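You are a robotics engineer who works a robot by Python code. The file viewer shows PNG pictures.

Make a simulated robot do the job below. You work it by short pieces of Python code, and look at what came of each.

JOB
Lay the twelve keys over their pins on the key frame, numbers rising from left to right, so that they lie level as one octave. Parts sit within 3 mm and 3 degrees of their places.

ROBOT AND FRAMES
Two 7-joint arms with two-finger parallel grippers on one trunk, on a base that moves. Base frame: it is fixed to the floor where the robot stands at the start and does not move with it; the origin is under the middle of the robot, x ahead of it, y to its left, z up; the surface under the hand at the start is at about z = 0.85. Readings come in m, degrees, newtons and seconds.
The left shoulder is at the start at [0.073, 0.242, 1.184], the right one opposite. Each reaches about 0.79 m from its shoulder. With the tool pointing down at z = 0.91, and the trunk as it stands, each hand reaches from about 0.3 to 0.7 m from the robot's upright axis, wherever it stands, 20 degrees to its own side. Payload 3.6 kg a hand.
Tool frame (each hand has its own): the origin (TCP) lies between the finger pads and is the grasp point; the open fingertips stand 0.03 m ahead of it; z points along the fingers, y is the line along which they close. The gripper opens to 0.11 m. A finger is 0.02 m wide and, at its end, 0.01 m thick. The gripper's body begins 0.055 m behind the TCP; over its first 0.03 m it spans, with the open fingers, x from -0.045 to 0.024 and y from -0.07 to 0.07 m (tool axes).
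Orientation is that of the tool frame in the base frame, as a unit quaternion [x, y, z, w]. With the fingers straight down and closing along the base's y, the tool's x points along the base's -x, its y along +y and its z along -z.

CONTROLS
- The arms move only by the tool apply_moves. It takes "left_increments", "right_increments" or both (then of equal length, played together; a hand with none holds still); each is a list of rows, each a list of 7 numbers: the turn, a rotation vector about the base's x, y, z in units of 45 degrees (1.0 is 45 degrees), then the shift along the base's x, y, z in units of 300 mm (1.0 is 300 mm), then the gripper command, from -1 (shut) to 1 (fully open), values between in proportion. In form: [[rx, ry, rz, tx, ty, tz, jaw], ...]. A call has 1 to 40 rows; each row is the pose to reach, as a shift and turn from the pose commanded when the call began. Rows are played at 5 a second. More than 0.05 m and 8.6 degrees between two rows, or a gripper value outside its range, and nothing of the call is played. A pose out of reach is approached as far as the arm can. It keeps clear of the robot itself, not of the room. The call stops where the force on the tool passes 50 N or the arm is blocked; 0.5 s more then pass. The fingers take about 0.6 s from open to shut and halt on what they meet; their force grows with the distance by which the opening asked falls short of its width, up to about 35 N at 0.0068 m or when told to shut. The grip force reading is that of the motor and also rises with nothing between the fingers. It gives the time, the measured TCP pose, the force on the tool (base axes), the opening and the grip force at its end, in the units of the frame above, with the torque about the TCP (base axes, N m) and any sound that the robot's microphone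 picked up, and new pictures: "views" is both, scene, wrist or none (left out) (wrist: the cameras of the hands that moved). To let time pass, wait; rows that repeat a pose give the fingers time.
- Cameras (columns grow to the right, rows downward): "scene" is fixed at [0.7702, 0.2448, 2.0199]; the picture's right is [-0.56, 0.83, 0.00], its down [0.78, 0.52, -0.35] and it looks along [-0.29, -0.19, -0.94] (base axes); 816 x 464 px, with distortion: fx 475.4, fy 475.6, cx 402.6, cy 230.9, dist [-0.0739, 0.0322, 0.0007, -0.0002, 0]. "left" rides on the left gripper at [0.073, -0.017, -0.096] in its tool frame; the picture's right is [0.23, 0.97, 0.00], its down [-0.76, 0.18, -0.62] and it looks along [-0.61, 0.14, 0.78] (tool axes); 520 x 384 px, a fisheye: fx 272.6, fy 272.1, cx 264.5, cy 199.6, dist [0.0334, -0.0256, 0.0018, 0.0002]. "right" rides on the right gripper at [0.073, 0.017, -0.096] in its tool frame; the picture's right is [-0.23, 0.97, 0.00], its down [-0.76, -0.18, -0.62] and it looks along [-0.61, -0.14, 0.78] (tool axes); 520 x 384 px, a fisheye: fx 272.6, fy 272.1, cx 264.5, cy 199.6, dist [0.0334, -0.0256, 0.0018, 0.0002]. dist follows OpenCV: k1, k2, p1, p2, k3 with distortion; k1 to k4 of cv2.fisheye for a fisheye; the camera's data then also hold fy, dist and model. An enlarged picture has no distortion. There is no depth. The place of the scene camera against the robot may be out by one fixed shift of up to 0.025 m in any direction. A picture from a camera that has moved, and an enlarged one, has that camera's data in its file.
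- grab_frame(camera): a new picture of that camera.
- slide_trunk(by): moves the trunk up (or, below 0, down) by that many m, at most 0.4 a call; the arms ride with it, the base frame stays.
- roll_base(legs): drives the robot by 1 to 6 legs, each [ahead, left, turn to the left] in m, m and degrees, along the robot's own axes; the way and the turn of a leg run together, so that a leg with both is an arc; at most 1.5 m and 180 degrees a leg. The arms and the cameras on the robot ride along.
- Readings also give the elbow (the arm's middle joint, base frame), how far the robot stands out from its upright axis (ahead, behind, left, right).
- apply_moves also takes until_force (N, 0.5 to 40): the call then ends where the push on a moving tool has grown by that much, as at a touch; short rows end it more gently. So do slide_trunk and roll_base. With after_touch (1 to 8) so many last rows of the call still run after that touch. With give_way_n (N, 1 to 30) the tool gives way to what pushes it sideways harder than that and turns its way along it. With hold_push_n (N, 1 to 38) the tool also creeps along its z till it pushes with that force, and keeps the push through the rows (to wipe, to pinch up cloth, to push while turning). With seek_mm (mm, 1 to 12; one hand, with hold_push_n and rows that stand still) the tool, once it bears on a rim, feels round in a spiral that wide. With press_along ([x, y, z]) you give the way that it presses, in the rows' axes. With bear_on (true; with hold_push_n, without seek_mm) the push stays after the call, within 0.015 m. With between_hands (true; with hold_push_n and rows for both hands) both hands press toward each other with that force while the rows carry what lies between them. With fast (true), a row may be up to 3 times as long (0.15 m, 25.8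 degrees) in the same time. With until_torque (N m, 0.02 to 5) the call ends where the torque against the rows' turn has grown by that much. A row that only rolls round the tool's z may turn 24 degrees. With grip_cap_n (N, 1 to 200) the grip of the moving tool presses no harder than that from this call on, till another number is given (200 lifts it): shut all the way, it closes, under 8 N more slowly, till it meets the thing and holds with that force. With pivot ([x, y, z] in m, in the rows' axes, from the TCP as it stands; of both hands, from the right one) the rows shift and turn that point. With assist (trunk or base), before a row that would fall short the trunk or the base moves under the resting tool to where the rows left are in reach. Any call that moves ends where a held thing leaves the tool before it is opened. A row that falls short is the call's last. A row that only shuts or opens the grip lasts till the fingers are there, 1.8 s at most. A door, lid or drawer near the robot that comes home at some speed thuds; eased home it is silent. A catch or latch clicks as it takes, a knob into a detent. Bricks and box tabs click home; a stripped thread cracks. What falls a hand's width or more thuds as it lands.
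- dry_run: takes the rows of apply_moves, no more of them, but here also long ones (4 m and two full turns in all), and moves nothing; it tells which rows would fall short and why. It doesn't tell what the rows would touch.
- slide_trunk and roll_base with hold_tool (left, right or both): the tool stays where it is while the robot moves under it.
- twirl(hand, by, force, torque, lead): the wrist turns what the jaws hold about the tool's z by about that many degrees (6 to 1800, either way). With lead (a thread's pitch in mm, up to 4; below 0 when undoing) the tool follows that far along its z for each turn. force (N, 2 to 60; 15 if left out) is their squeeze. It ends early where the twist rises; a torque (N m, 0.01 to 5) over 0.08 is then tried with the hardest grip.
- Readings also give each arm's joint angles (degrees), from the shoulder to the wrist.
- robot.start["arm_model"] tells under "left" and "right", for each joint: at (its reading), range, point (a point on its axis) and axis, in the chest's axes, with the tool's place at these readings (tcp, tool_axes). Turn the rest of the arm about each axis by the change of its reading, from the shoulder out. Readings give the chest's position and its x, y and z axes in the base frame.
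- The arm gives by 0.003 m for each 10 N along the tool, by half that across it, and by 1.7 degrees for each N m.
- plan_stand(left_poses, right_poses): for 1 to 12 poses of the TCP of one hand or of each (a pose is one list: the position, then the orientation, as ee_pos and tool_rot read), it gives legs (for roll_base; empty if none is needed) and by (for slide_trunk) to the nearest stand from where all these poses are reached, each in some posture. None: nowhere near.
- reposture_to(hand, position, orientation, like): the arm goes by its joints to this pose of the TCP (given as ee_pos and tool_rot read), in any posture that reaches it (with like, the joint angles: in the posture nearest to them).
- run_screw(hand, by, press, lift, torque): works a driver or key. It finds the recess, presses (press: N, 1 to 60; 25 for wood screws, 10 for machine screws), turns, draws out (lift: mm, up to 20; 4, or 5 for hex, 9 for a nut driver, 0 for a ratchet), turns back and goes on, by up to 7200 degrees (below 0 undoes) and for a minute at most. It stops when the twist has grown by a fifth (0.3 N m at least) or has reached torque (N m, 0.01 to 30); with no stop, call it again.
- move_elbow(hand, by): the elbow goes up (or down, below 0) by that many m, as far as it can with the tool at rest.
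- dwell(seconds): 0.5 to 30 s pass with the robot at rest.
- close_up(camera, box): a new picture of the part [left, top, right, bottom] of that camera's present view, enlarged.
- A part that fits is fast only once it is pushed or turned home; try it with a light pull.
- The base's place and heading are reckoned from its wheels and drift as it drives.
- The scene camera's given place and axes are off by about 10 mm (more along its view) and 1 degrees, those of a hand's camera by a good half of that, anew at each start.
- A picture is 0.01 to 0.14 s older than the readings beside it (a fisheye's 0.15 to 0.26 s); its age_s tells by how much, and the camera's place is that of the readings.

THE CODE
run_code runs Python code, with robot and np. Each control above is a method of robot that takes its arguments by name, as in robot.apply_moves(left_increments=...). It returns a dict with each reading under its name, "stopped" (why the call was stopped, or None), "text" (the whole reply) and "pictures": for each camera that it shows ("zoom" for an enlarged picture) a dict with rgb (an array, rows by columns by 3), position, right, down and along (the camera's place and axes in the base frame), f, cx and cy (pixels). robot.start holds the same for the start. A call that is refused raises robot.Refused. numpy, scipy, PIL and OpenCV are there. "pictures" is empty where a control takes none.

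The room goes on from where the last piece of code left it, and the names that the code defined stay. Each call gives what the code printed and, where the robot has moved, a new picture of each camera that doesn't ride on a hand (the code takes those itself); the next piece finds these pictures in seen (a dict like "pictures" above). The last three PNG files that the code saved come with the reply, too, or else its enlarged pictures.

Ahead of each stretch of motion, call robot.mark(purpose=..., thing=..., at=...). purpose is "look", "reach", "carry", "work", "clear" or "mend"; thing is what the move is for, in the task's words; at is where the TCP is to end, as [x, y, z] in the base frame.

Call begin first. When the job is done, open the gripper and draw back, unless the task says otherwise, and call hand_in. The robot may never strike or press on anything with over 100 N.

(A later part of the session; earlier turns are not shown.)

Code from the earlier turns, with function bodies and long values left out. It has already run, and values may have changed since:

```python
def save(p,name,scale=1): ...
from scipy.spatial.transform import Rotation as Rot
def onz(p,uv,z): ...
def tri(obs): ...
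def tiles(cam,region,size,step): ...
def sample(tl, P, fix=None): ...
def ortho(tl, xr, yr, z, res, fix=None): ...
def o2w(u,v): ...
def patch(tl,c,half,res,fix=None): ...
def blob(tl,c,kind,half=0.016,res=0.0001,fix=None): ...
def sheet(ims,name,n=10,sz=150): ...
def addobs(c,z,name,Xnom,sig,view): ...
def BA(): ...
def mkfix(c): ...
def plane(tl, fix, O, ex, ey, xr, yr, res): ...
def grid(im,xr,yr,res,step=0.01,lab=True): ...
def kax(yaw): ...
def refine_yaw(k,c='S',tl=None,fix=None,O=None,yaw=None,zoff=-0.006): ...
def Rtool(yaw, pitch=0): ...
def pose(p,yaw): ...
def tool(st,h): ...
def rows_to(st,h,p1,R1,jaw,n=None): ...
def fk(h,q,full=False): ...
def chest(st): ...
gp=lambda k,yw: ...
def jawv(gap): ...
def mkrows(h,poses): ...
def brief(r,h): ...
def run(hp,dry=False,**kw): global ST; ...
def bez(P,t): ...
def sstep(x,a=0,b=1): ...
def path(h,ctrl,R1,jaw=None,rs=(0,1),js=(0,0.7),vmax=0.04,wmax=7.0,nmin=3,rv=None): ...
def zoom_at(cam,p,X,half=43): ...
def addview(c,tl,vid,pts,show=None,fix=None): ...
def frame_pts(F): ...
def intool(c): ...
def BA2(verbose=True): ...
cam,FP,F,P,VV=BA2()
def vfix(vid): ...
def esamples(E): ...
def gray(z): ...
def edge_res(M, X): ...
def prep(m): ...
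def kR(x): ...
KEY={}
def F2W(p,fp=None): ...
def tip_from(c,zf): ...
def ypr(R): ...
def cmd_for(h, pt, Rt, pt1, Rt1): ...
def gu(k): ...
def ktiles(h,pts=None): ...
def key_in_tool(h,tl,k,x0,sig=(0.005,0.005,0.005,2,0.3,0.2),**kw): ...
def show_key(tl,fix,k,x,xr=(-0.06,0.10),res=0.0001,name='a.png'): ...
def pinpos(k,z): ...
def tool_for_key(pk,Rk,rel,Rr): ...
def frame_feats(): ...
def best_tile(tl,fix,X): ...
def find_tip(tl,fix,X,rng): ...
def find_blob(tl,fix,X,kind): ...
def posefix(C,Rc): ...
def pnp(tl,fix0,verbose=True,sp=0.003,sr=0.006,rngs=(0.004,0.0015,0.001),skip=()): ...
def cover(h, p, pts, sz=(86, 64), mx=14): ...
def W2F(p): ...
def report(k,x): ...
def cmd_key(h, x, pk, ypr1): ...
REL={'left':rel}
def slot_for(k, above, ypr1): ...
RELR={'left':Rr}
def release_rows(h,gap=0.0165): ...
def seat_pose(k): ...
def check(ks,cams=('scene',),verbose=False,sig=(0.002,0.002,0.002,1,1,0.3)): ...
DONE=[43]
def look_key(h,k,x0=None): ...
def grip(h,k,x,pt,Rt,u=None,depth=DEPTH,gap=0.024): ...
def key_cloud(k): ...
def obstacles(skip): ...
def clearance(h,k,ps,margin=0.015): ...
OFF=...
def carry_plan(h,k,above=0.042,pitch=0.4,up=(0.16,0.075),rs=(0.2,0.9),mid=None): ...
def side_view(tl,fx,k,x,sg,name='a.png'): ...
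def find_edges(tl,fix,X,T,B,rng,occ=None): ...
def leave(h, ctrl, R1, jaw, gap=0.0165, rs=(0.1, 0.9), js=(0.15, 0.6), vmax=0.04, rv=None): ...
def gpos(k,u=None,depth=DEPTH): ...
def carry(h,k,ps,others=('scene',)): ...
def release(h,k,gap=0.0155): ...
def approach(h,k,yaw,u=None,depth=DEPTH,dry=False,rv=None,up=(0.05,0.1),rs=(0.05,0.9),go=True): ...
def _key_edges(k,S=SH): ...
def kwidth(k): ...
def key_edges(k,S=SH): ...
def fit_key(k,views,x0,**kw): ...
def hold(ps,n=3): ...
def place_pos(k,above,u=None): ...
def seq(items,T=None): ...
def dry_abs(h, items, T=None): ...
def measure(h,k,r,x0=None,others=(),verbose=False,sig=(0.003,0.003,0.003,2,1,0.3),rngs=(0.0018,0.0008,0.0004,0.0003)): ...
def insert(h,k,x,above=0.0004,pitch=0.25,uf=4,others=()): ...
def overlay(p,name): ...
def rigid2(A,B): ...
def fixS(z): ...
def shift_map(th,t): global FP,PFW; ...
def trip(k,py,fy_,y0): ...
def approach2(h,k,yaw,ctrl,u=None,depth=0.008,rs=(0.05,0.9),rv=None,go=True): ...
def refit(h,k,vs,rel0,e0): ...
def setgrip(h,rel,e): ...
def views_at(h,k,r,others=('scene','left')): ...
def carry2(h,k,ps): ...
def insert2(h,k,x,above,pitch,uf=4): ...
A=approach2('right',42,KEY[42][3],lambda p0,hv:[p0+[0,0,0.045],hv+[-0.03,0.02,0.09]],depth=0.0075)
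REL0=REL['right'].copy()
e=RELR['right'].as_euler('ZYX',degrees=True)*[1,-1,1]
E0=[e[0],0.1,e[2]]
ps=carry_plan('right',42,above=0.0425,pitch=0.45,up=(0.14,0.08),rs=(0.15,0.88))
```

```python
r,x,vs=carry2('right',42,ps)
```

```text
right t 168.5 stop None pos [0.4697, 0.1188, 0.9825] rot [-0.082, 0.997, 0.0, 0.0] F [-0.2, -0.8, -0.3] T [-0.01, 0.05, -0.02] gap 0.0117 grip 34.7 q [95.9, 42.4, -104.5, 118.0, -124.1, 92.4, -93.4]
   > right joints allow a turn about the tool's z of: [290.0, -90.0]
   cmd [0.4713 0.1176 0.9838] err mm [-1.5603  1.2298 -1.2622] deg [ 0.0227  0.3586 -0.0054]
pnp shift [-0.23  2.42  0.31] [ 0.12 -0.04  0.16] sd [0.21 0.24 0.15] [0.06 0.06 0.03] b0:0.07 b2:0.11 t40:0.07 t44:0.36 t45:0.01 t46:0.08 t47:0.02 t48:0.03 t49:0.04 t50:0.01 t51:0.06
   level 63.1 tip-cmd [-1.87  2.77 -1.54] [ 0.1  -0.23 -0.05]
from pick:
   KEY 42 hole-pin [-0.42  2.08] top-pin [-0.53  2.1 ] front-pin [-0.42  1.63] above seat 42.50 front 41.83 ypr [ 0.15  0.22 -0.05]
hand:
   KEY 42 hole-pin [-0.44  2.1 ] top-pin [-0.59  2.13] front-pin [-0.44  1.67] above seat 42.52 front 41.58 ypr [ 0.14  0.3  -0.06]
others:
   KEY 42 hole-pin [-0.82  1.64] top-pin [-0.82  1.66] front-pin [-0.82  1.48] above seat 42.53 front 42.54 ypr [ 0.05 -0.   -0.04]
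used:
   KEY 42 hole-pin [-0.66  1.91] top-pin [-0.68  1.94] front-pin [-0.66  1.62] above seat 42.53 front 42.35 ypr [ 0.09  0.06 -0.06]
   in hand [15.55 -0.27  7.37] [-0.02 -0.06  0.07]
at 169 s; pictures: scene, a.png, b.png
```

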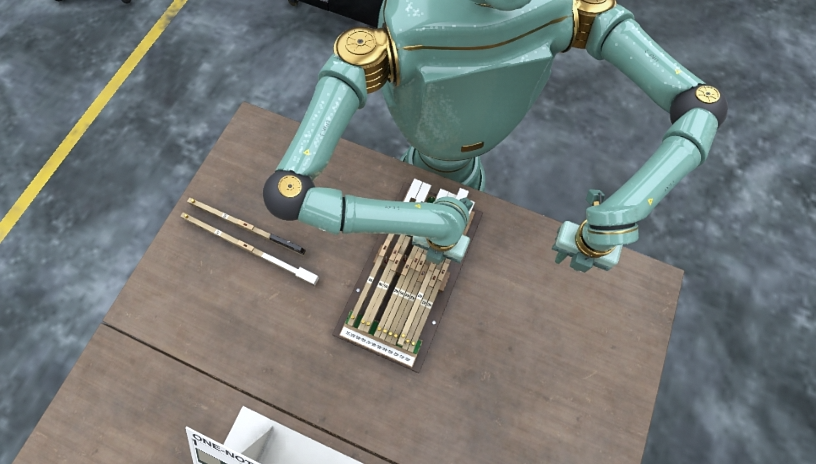

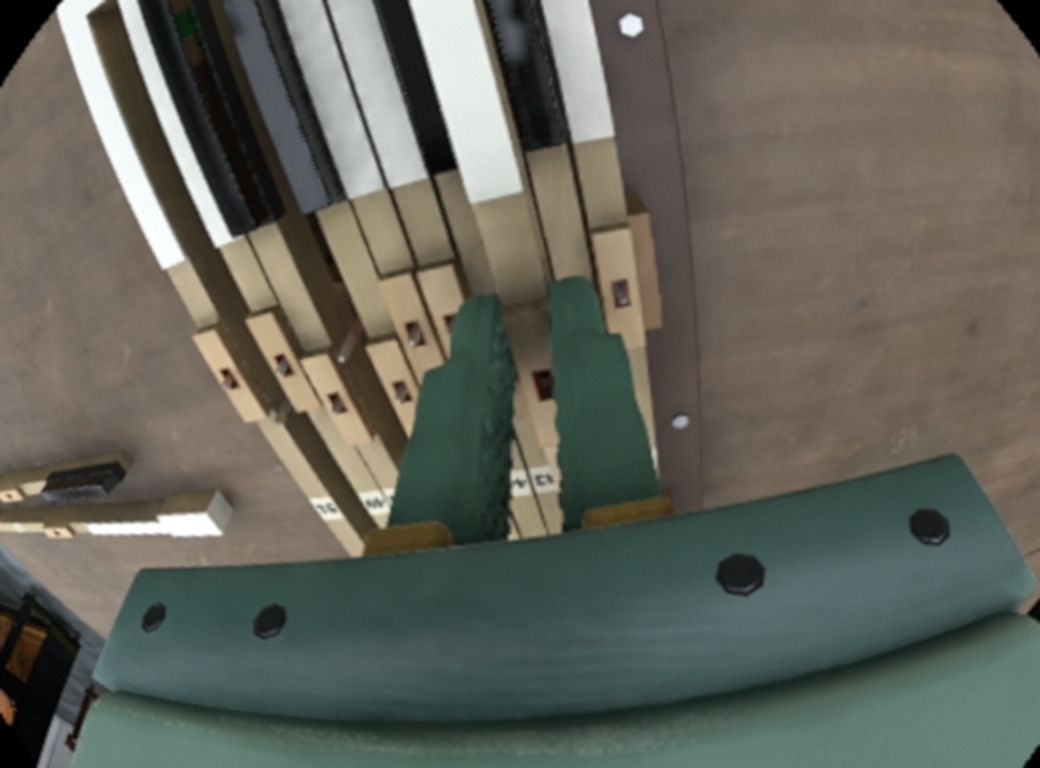

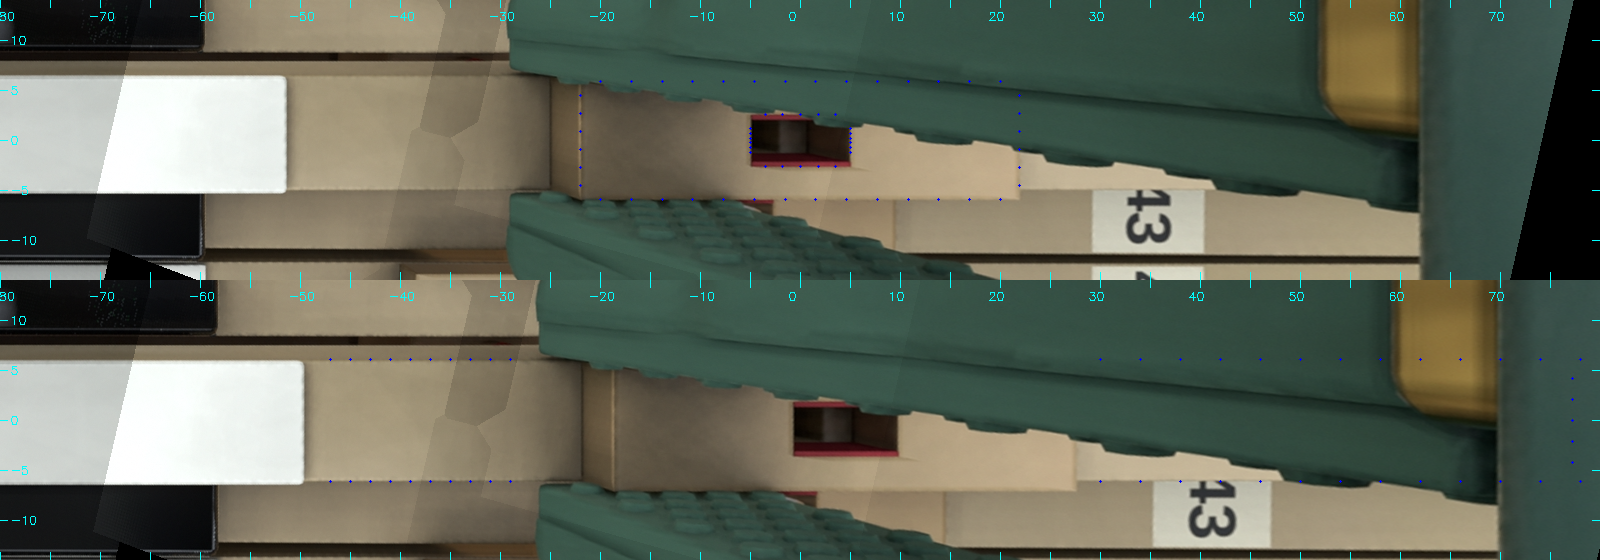

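```python
r,x,vs=insert2('right',42,x,above=0.028,pitch=0.35)
```

```text
step [  0.73  -1.84 -14.61] [-0.09  0.29  0.06]
right t 170.5 stop None pos [0.4726, 0.1172, 0.9679] rot [-0.083, 0.997, 0.002, 0.004] F [-0.3, 3.3, -0.8] T [0.12, 0.11, 0.04] gap 0.0117 grip 35.2 q [94.2, 42.6, -105.4, 117.9, -126.0, 90.7, -92.5]
   > right joints allow a turn about the tool's z of: [290.0, -90.0]
   cmd [0.472  0.1157 0.9692] err mm [ 0.6065  1.4683 -1.254 ] deg [0.1802 0.1996 0.2041]
pnp shift [-0.16  0.28  0.48] [0.   0.04 0.14] sd [0.21 0.2  0.12] [0.05 0.07 0.03] b0:0.18 b2:0.05 t40:0.07 t43:0.13 t45:0.03 t46:0.07 t47:0.06 f47:0.26 t48:0.06 t49:0.09 t50:0.03 t51:0.09
   level 48.6 tip-cmd [-1.73  2.21 -1.46] [ 0.25 -0.23  0.18]
from pick:
   KEY 42 hole-pin [ 0.05 -0.46] top-pin [-0.12 -0.57] front-pin [ 0.05 -0.94] above seat 28.07 front 26.97 ypr [0.16 0.36 0.23]
hand:
   KEY 42 hole-pin [ 0.28 -0.27] top-pin [-0.03 -0.38] front-pin [ 0.29 -0.89] above seat 28.06 front 26.11 ypr [0.2  0.63 0.21]
others:
   KEY 42 hole-pin [ 0.09 -0.36] top-pin [-0.14 -0.47] front-pin [ 0.1  -1.05] above seat 28.18 front 26.71 ypr [0.22 0.47 0.23]
used:
   KEY 42 hole-pin [ 0.17 -0.31] top-pin [-0.07 -0.41] front-pin [ 0.18 -0.96] above seat 28.14 front 26.58 ypr [0.21 0.5  0.21]
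   in hand [15.61 -0.12  7.44] [0.03 0.09 0.06]
at 171 s; pictures: scene, a.png, b.png
```

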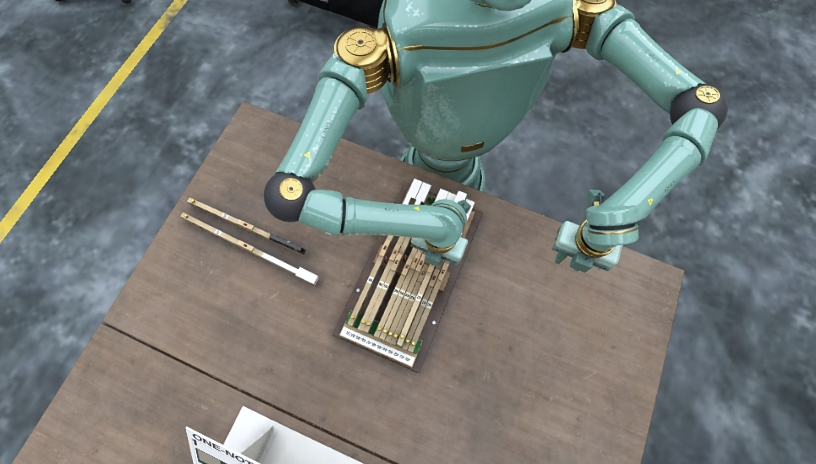

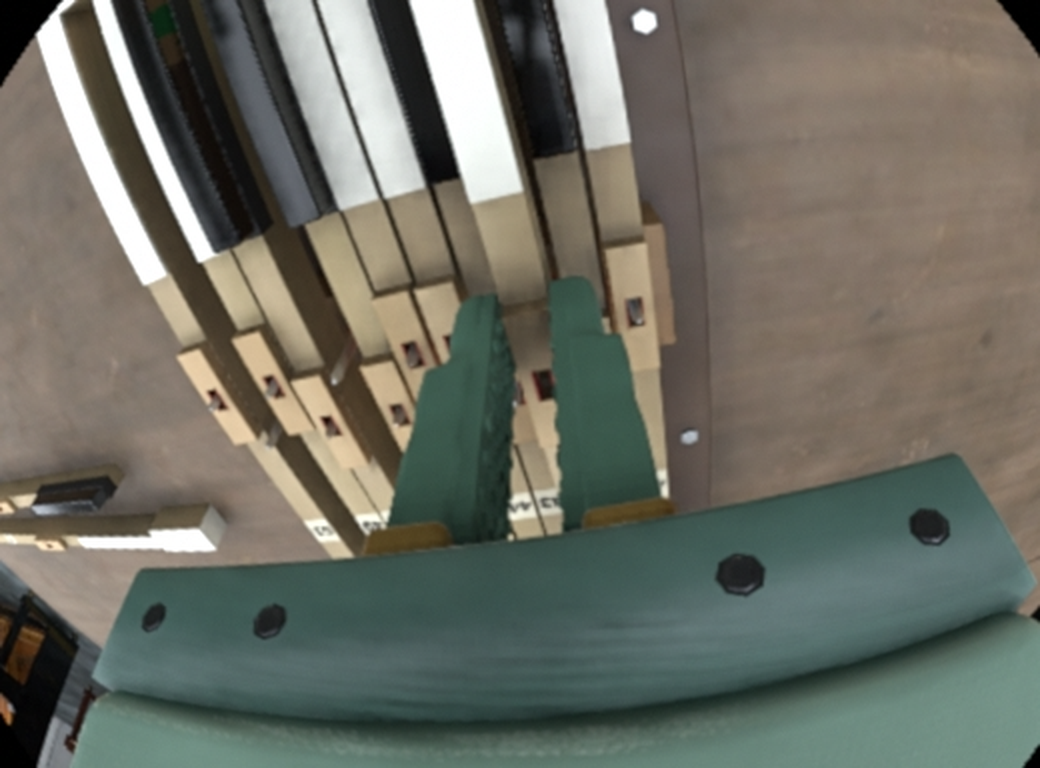

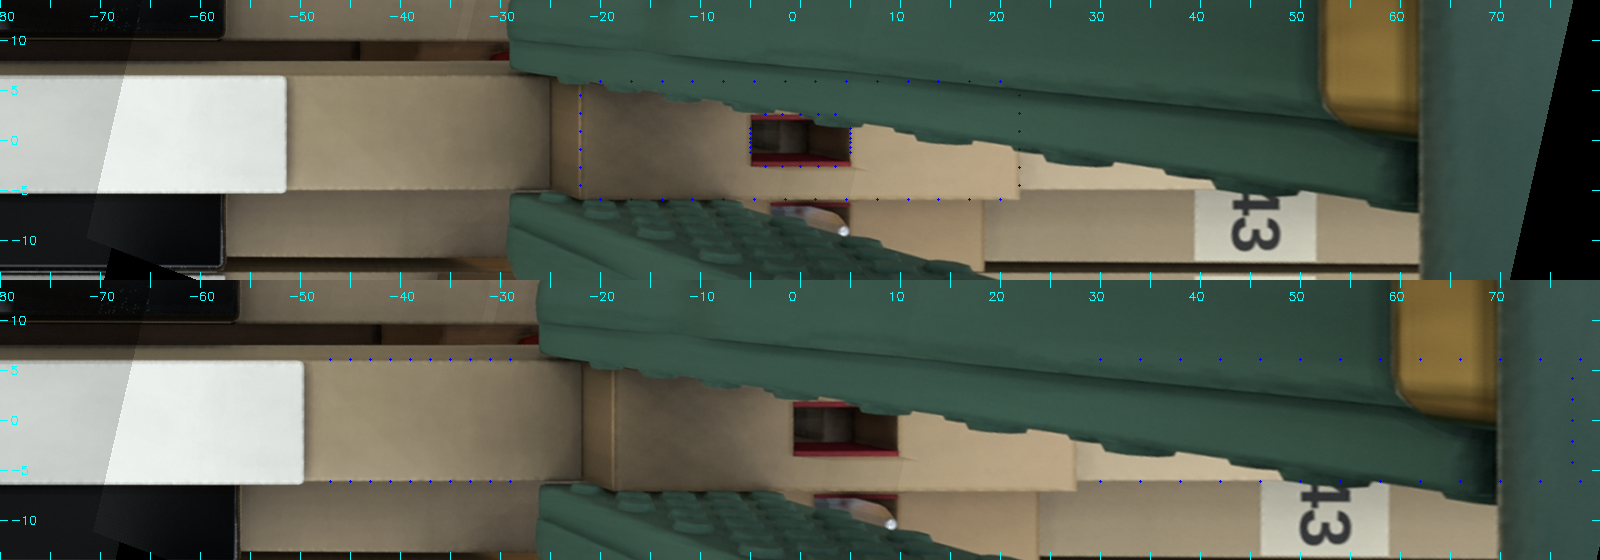

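```python
ex,ey=kax(np.degrees(FP[3])); xu=x.copy(); xu[:3]+=ey*(-0.0003); xu[3]-=0.05; xu[5]-=0.15; report(42,xu)
r,x,vs=insert2('right',42,xu,above=0.0026,pitch=0.4)
```

```text
KEY 42 hole-pin [ 0.17 -0.68] top-pin [-0.07 -0.71] front-pin [ 0.18 -1.18] above seat 28.14 front 26.58 ypr [0.16 0.5  0.06]
   step [ -0.22   0.75 -25.51] [-0.16 -0.1  -0.06]
right t 172.5 stop None pos [0.4713, 0.1164, 0.9422] rot [-0.082, 0.997, 0.002, 0.004] F [0.6, 2.9, -0.4] T [0.11, 0.03, -0.02] gap 0.0117 grip 35.0 q [91.2, 41.8, -106.5, 116.4, -128.2, 88.2, -91.2]
   > right joints allow a turn about the tool's z of: [290.0, -90.0]
   cmd [0.4718 0.1165 0.9436] err mm [-0.477  -0.0848 -1.4408] deg [0.2618 0.1074 0.2513]
pnp shift [-0.13  0.55 -0.89] [-0.07 -0.04  0.15] sd [0.15 0.16 0.14] [0.05 0.06 0.03] b0:0.08 b2:0.14 t40:0.06 t42:0.02 t43:0.05 t45:0.06 t47:0.06 t48:0.07 t49:0.04 t50:0.02 t51:0.01
   level 24.5 tip-cmd [-1.97  1.55 -0.02] [ 0.34 -0.03  0.32]
from pick:
   KEY 42 hole-pin [-0.28 -0.16] top-pin [-0.57 -0.31] front-pin [-0.27 -0.58] above seat 4.09 front 2.22 ypr [0.13 0.6  0.29]
hand:
   KEY 42 hole-pin [ 0.24 -0.1 ] top-pin [-0.34 -0.38] front-pin [ 0.28 -0.6 ] above seat 3.71 front -0.01 ypr [0.16 1.2  0.57]
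others:
   KEY 42 hole-pin [-0.4  -0.07] top-pin [-0.64 -0.35] front-pin [-0.4  -0.29] above seat 3.97 front 2.48 ypr [0.07 0.48 0.58]
used:
   KEY 42 hole-pin [-0.16 -0.08] top-pin [-0.46 -0.37] front-pin [-0.14 -0.45] above seat 3.90 front 1.95 ypr [0.12 0.63 0.57]
   in hand [15.72 -0.18  7.24] [0.02 0.11 0.34]
at 173 s; pictures: scene, a.png, b.png
```

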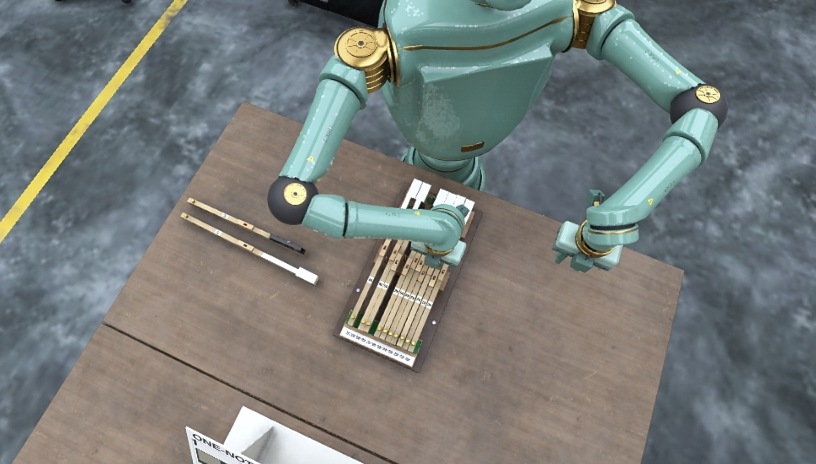

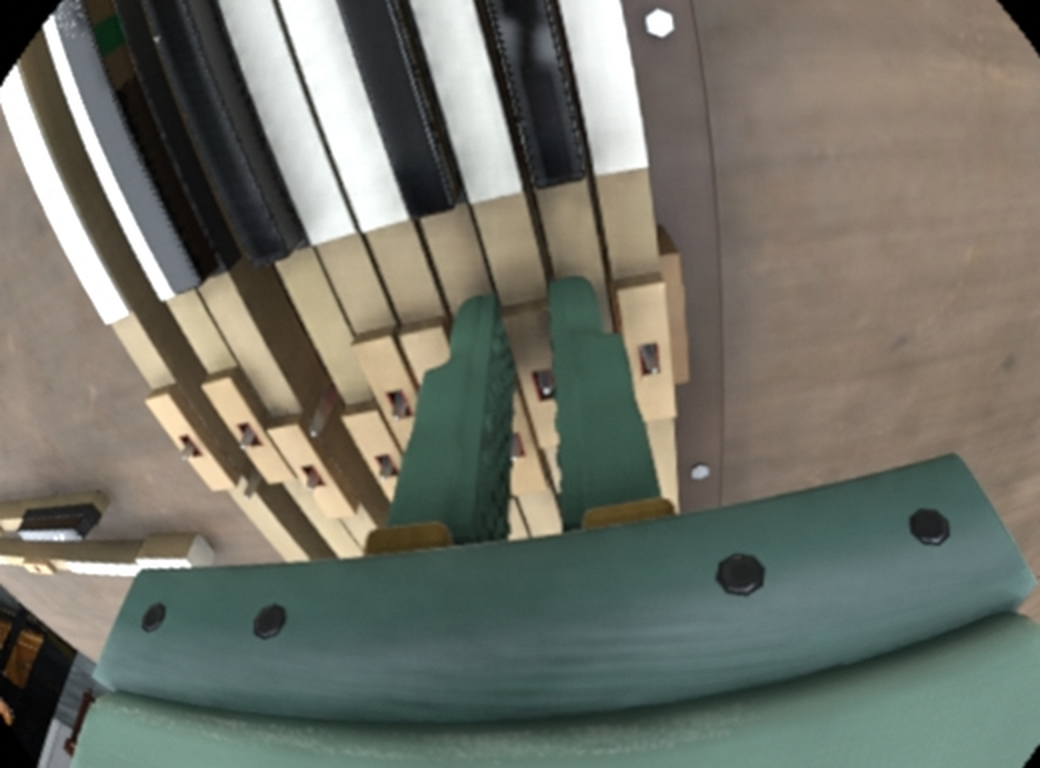

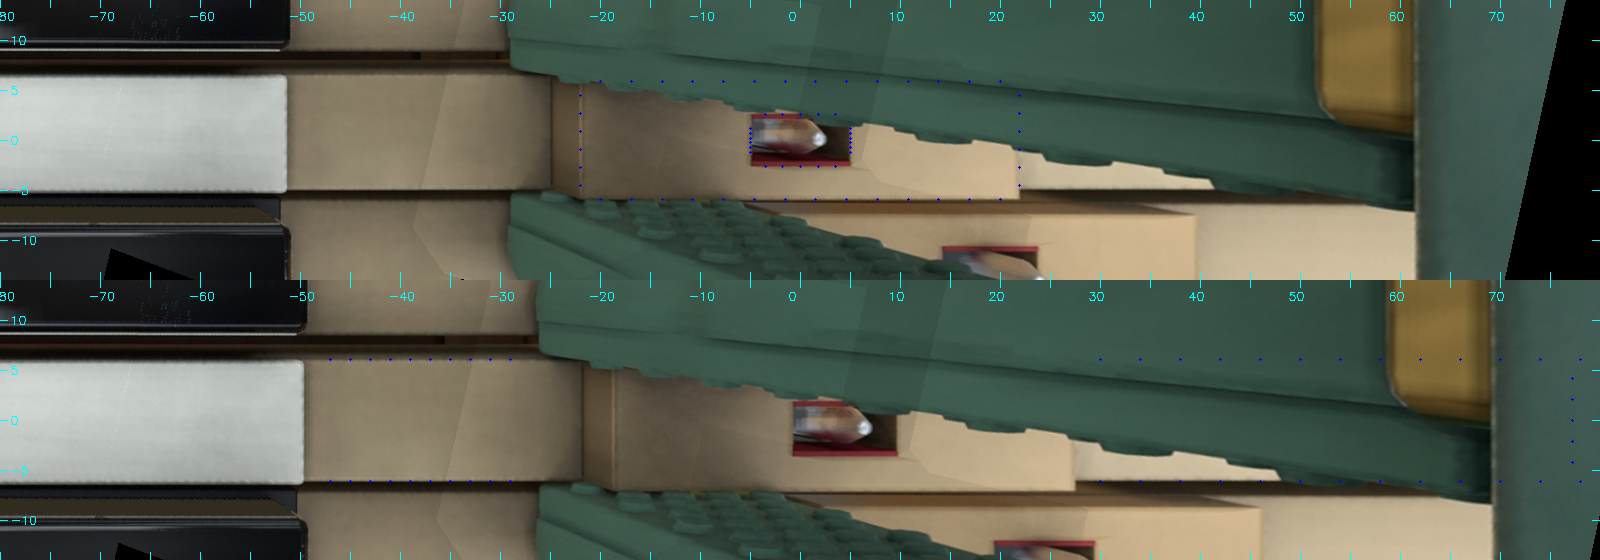

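```python
DONE.append(42)
r=release('right',42)
A=approach2('right',47,KEY[47][3],lambda p0,hv:[p0+[0,0,0.05],np.array([0.64,-0.05,1.02]),hv+[0,0.0,0.1]],depth=0.0075)
vs=check([42,40,44],cams=('scene','left'))
```

```text
right t 174.4 stop None pos [0.4721, 0.1164, 0.972] rot [-0.082, 0.997, 0.002, 0.004] F [0.7, 0.2, -0.7] T [-0.01, 0.0, -0.02] gap 0.0157 grip 0.0 q [94.6, 42.7, -105.3, 118.2, -125.7, 91.0, -92.5]
   > right joints allow a turn about the tool's z of: [290.0, -90.0]
   cmd [0.4718 0.1165 0.9716] err mm [ 0.323  -0.0848  0.3592] deg [0.2618 0.1074 0.2513]
21 every row is in reach tips [0.96, 0.972, 0.98, 0.985, 0.987, 0.988, 0.989, 0.989, 0.989, 0.988, 0.986, 0.984, 0.98, 0.974, 0.963, 0.944, 0.92, 0.905, 0.905, 0.905, 0.905]
right t 178.6 stop None pos [0.6773, -0.2904, 0.929] rot [0.665, 0.747, 0.001, 0.0] F [0.0, 0.1, -0.9] T [0.03, 0.01, -0.03] gap 0.0285 grip 0.0 q [101.2, 110.2, -116.8, 103.6, -120.9, 82.2, -77.8]
   > right joints allow a turn about the tool's z of: [280.0, -100.0]
   cmd [ 0.6776 -0.2899  0.9297] err mm [-0.3363 -0.4875 -0.725 ] deg [ 0.0854 -0.0763  0.2012]
47 pos [ 0.6801 -0.3053  0.8835] ypr [-83.44   0.27   0.02] sd [0.01 0.03 0.06] [0.01 0.03 0.02] {}
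     {'be': (6, -0.4), 'bot': (57, 0.1), 'bs': (28, 0.1), 'ive': (7, -0.3), 'ivs': (24, -0.3), 'lab': (10, -0.1), 'se': (12, -0.2), 'ss': (10, -0.2), 'tf': (20, -0.3), 'tr': (40, -0.4)} mad 0.24
   tip [ 0.678  -0.2885  0.9055] [-83.3043   0.1061   0.1327]  key from tip (mm) [ 16.94   0.08 -22.07] ypr [-0.13  0.17 -0.11]
   key-scene [0.62 0.49 1.26] tip-cmd [0.35 1.45 0.8 ] [0.25 0.11 0.13]
   KEY 42 hole-pin [-0.2  -0.01] top-pin [-0.25 -0.03] front-pin [-0.2  -0.22] above seat 0.01 front -0.28 ypr [0.07 0.09 0.04]
   KEY 40 hole-pin [ 0.18 -0.35] top-pin [ 0.16 -0.24] front-pin [0.17 0.26] above seat 0.20 front 0.06 ypr [-0.2   0.05 -0.22]
   KEY 44 hole-pin [ 0.34 -0.18] top-pin [ 0.29 -0.01] front-pin [ 0.33 -0.42] above seat 0.06 front -0.26 ypr [ 0.08  0.09 -0.36]
at 179 s; pictures: scene, a.png, b.png
```

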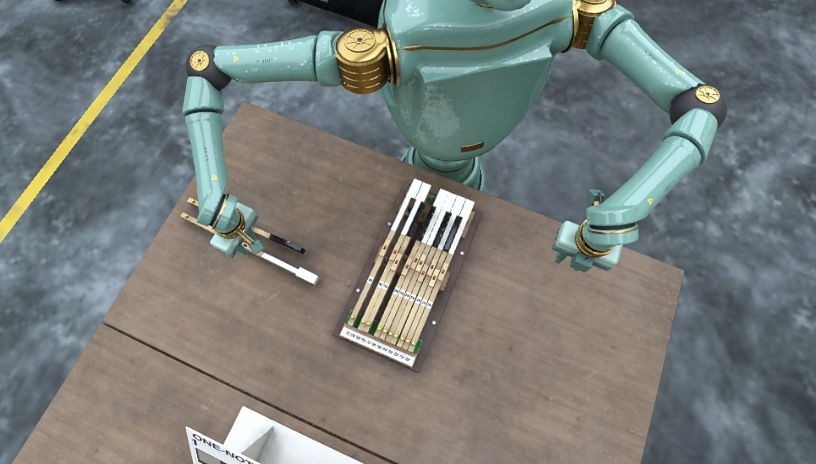

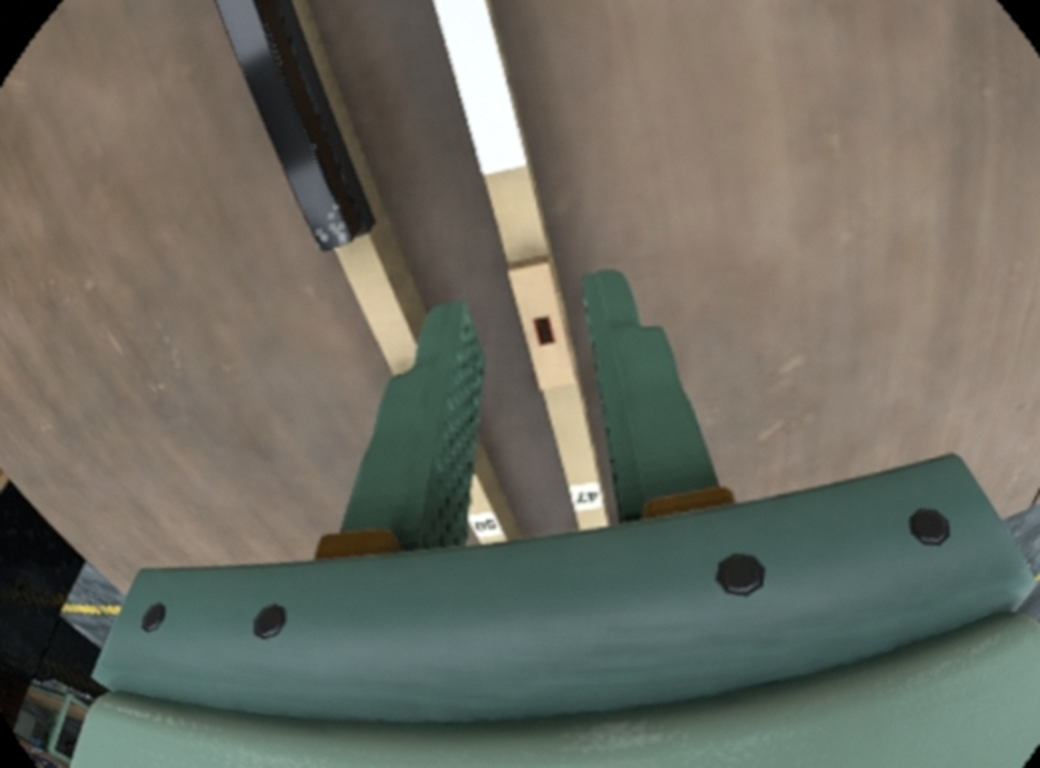

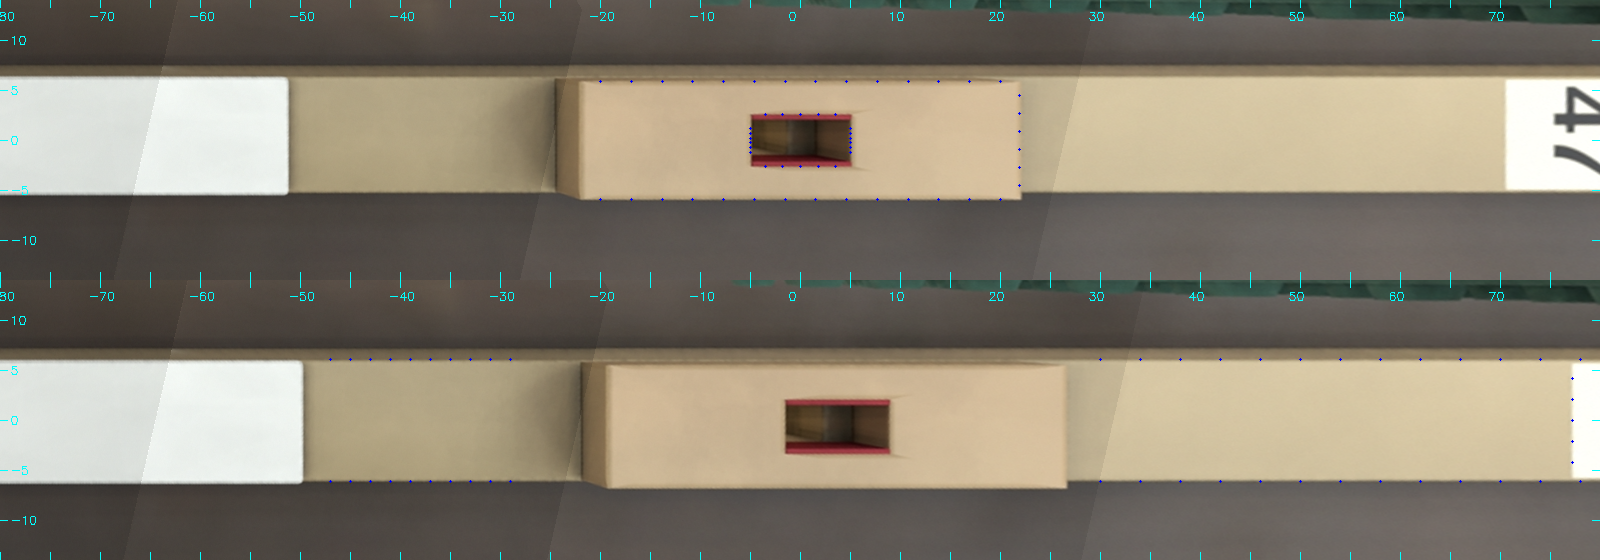

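```python
r,x2=grip('right',47,*A,depth=0.0072)
REL0=REL['right'].copy(); e=RELR['right'].as_euler('ZYX',degrees=True)*[1,-1,1]; E0=[e[0],0.0,e[2]]; setgrip('right',REL0,E0)
OFF['right']=(np.array([-0.0018,0.002,-0.0012]),Rot.from_euler('ZYX',[0.15,0.15,0.1],degrees=True))
ps=carry_plan('right',47,above=0.0425,pitch=0.45,up=(0.14,0.08),rs=(0.15,0.88),mid=[np.array([0.63,-0.04,1.04])])
```

```text
step [  0.29  -0.99 -29.32] -0.28
right t 181.0 stop None pos [0.6784, -0.2909, 0.9007] rot [0.669, 0.743, 0.004, 0.001] F [-0.5, 0.0, 0.2] T [0.0, -0.01, 0.02] gap 0.0117 grip 35.0 q [103.6, 108.5, -124.2, 100.9, -119.3, 75.4, -74.9]
   > right joints allow a turn about the tool's z of: [280.0, -100.0]
   cmd [ 0.6779 -0.2909  0.9004] err mm [0.4735 0.0006 0.2906] deg [ 0.2646 -0.3916 -0.1611]
47 pos [ 0.6808 -0.3051  0.8817] ypr [-83.55   0.44   0.14] sd [0.01 0.02 0.04] [0.01 0.06 0.03] {}
     {'be': (1, -0.6), 'bot': (30, 0.0), 'bs': (11, -0.1), 'ive': (7, -0.1), 'ivs': (23, -0.0), 'se': (12, 0.1), 'ss': (5, -0.2), 'tf': (20, -0.2), 'tr': (5, -0.8)} mad 0.16
   tip [ 0.6792 -0.29    0.8743] [-83.9225  -0.0378   0.4518]  key from tip (mm) [15.15  0.01  7.47] ypr [ 0.38  0.48 -0.31]
clear mm [ 14  39  70  93 106  80  86  57  53  63  65  67  72  72  72  68  58  52  39  21   7   7   7   7] axis dist 0.236
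24 every row is in reach
at 181 s; pictures: scene, a.png
```

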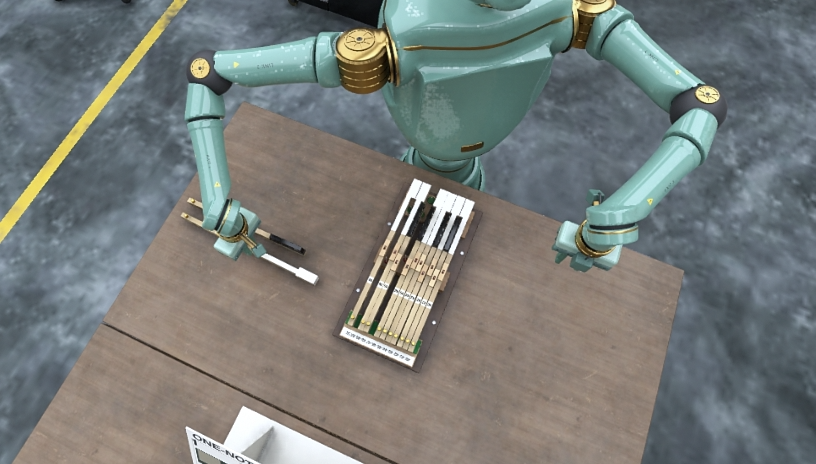

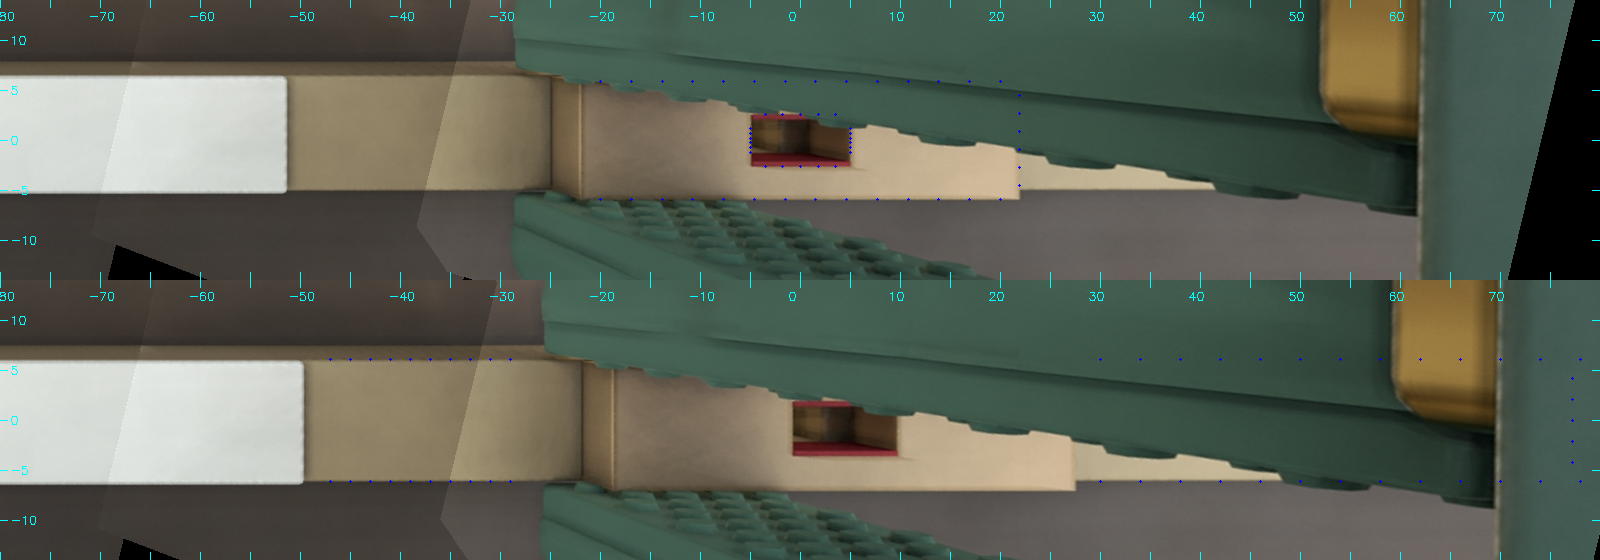

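```python
r,x,vs=carry2('right',47,ps)
```

```text
right t 185.9 stop None pos [0.4827, 0.0487, 0.9842] rot [-0.077, 0.997, 0.005, 0.001] F [0.1, 0.6, -1.3] T [0.03, 0.02, 0.02] gap 0.0117 grip 34.7 q [89.9, 57.1, -99.2, 129.7, -131.2, 97.0, -97.5]
   > right joints allow a turn about the tool's z of: [300.0, -80.0]
   cmd [0.4836 0.0483 0.9832] err mm [-0.8911  0.3879  0.9899] deg [ 0.2994  0.474  -0.0296]
pnp shift [ 0.42 -0.52 -0.58] [ 0.06 -0.01  0.15] sd [0.73 0.58 0.46] [0.16 0.27 0.1 ] t40:0.02 t41:0.02 t42:0.05 t43:0.02 t44:0.01 t45:0.05 t51:0.02
   level 63.9 tip-cmd [-1.61  0.77 -0.16] [ 0.24 -0.38  0.35]
from pick:
   KEY 47 hole-pin [-0.1  -1.14] top-pin [-0.2  -1.25] front-pin [-0.1  -1.41] above seat 43.47 front 42.83 ypr [0.09 0.21 0.23]
hand:
   KEY 47 hole-pin [-0.06 -1.11] top-pin [-0.26 -1.25] front-pin [-0.06 -0.92] above seat 43.55 front 42.26 ypr [-0.06  0.41  0.28]
others:
   KEY 47 hole-pin [-0.33 -1.23] top-pin [-0.52 -1.35] front-pin [-0.33 -0.78] above seat 43.65 front 42.47 ypr [-0.14  0.38  0.26]
used:
   KEY 47 hole-pin [-0.18 -1.16] top-pin [-0.37 -1.29] front-pin [-0.18 -0.84] above seat 43.62 front 42.42 ypr [-0.1   0.38  0.28]
   in hand [14.99 -0.03  7.62] [ 0.19  0.18 -0.26]
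at 186 s; pictures: scene, a.png, b.png
```

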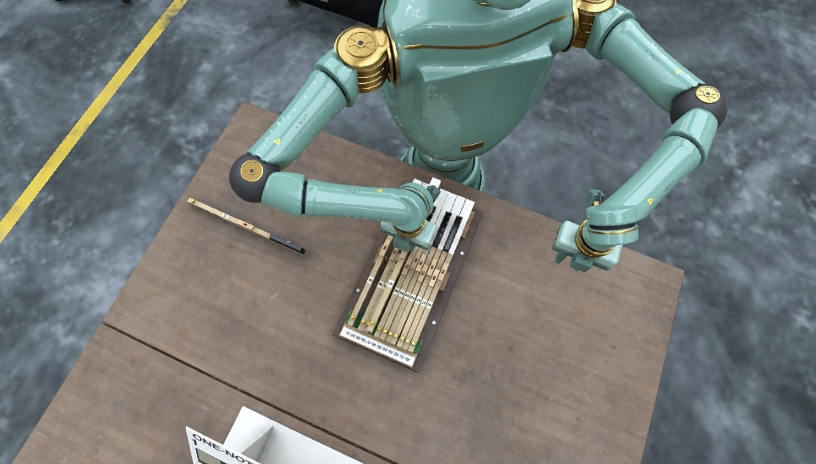

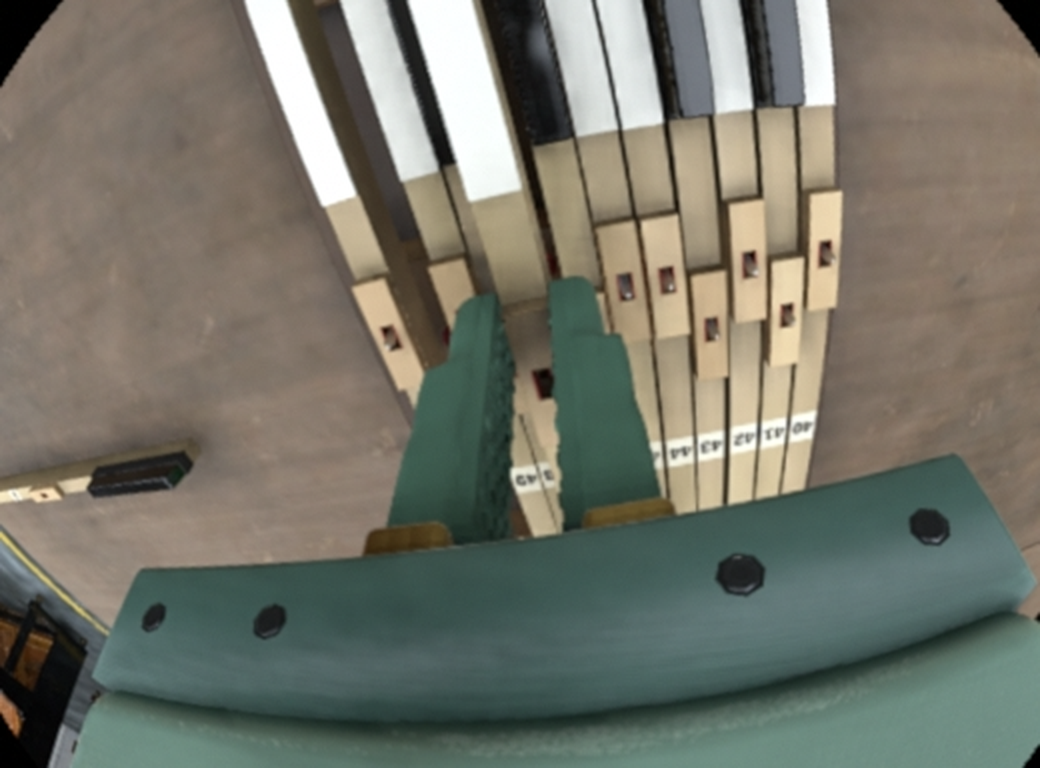

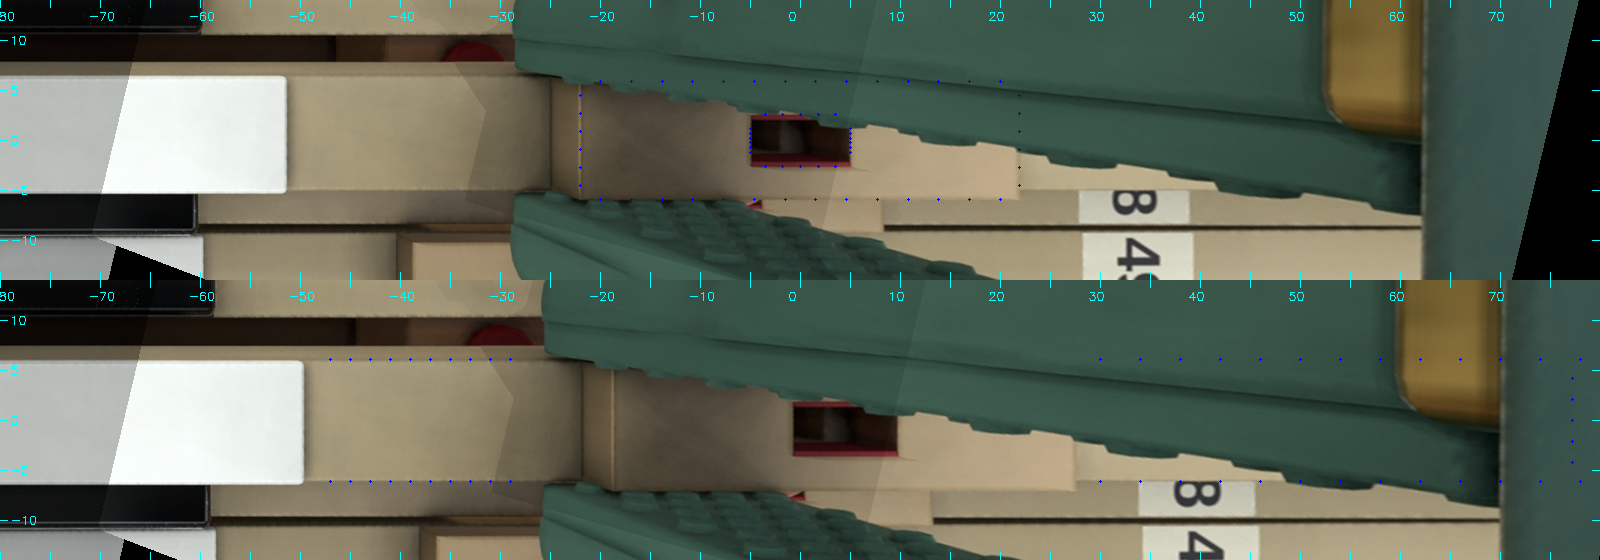

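```python
r,x,vs=insert2('right',47,x,above=0.028,pitch=0.38)
```

```text
step [ -0.04   1.36 -15.62] [ 0.1  -0.   -0.28]
right t 187.5 stop None pos [0.4826, 0.0497, 0.9669] rot [-0.078, 0.997, 0.0, 0.002] F [0.5, 0.8, -1.2] T [0.05, 0.08, 0.02] gap 0.0117 grip 35.3 q [87.9, 56.1, -100.3, 128.3, -132.9, 95.6, -96.6]
   > right joints allow a turn about the tool's z of: [290.0, -90.0]
   cmd [0.4835 0.0497 0.9676] err mm [-0.9498  0.0307 -0.6926] deg [ 0.0086  0.3558 -0.02  ]
pnp shift [-0.48  0.54 -0.94] [-0.01  0.1   0.1 ] sd [0.61 0.53 0.44] [0.15 0.25 0.1 ] t40:0.03 t41:0.04 t42:0.05 t43:0.05 t44:0.02 t45:0.10 t48:0.13 t51:0.05
   level 47.5 tip-cmd [-1.58  0.62 -1.  ] [ 0.09 -0.26  0.07]
from pick:
   KEY 47 hole-pin [ 0.05 -0.3 ] top-pin [-0.19 -0.16] front-pin [0.05 0.15] above seat 27.19 front 25.67 ypr [-0.14  0.49 -0.28]
hand:
   KEY 47 hole-pin [ 0.31 -0.28] top-pin [-0.05 -0.13] front-pin [ 0.33 -0.02] above seat 27.10 front 24.79 ypr [-0.08  0.75 -0.3 ]
others:
   KEY 47 hole-pin [-0.17 -0.25] top-pin [-0.4  -0.09] front-pin [-0.17  0.23] above seat 27.39 front 25.96 ypr [-0.15  0.46 -0.31]
used:
   KEY 47 hole-pin [ 0.06 -0.26] top-pin [-0.19 -0.12] front-pin [0.07 0.11] above seat 27.30 front 25.70 ypr [-0.12  0.52 -0.3 ]
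   in hand [14.99  0.01  7.73] [ 0.21  0.2  -0.28]
at 188 s; pictures: scene, a.png, b.png
```

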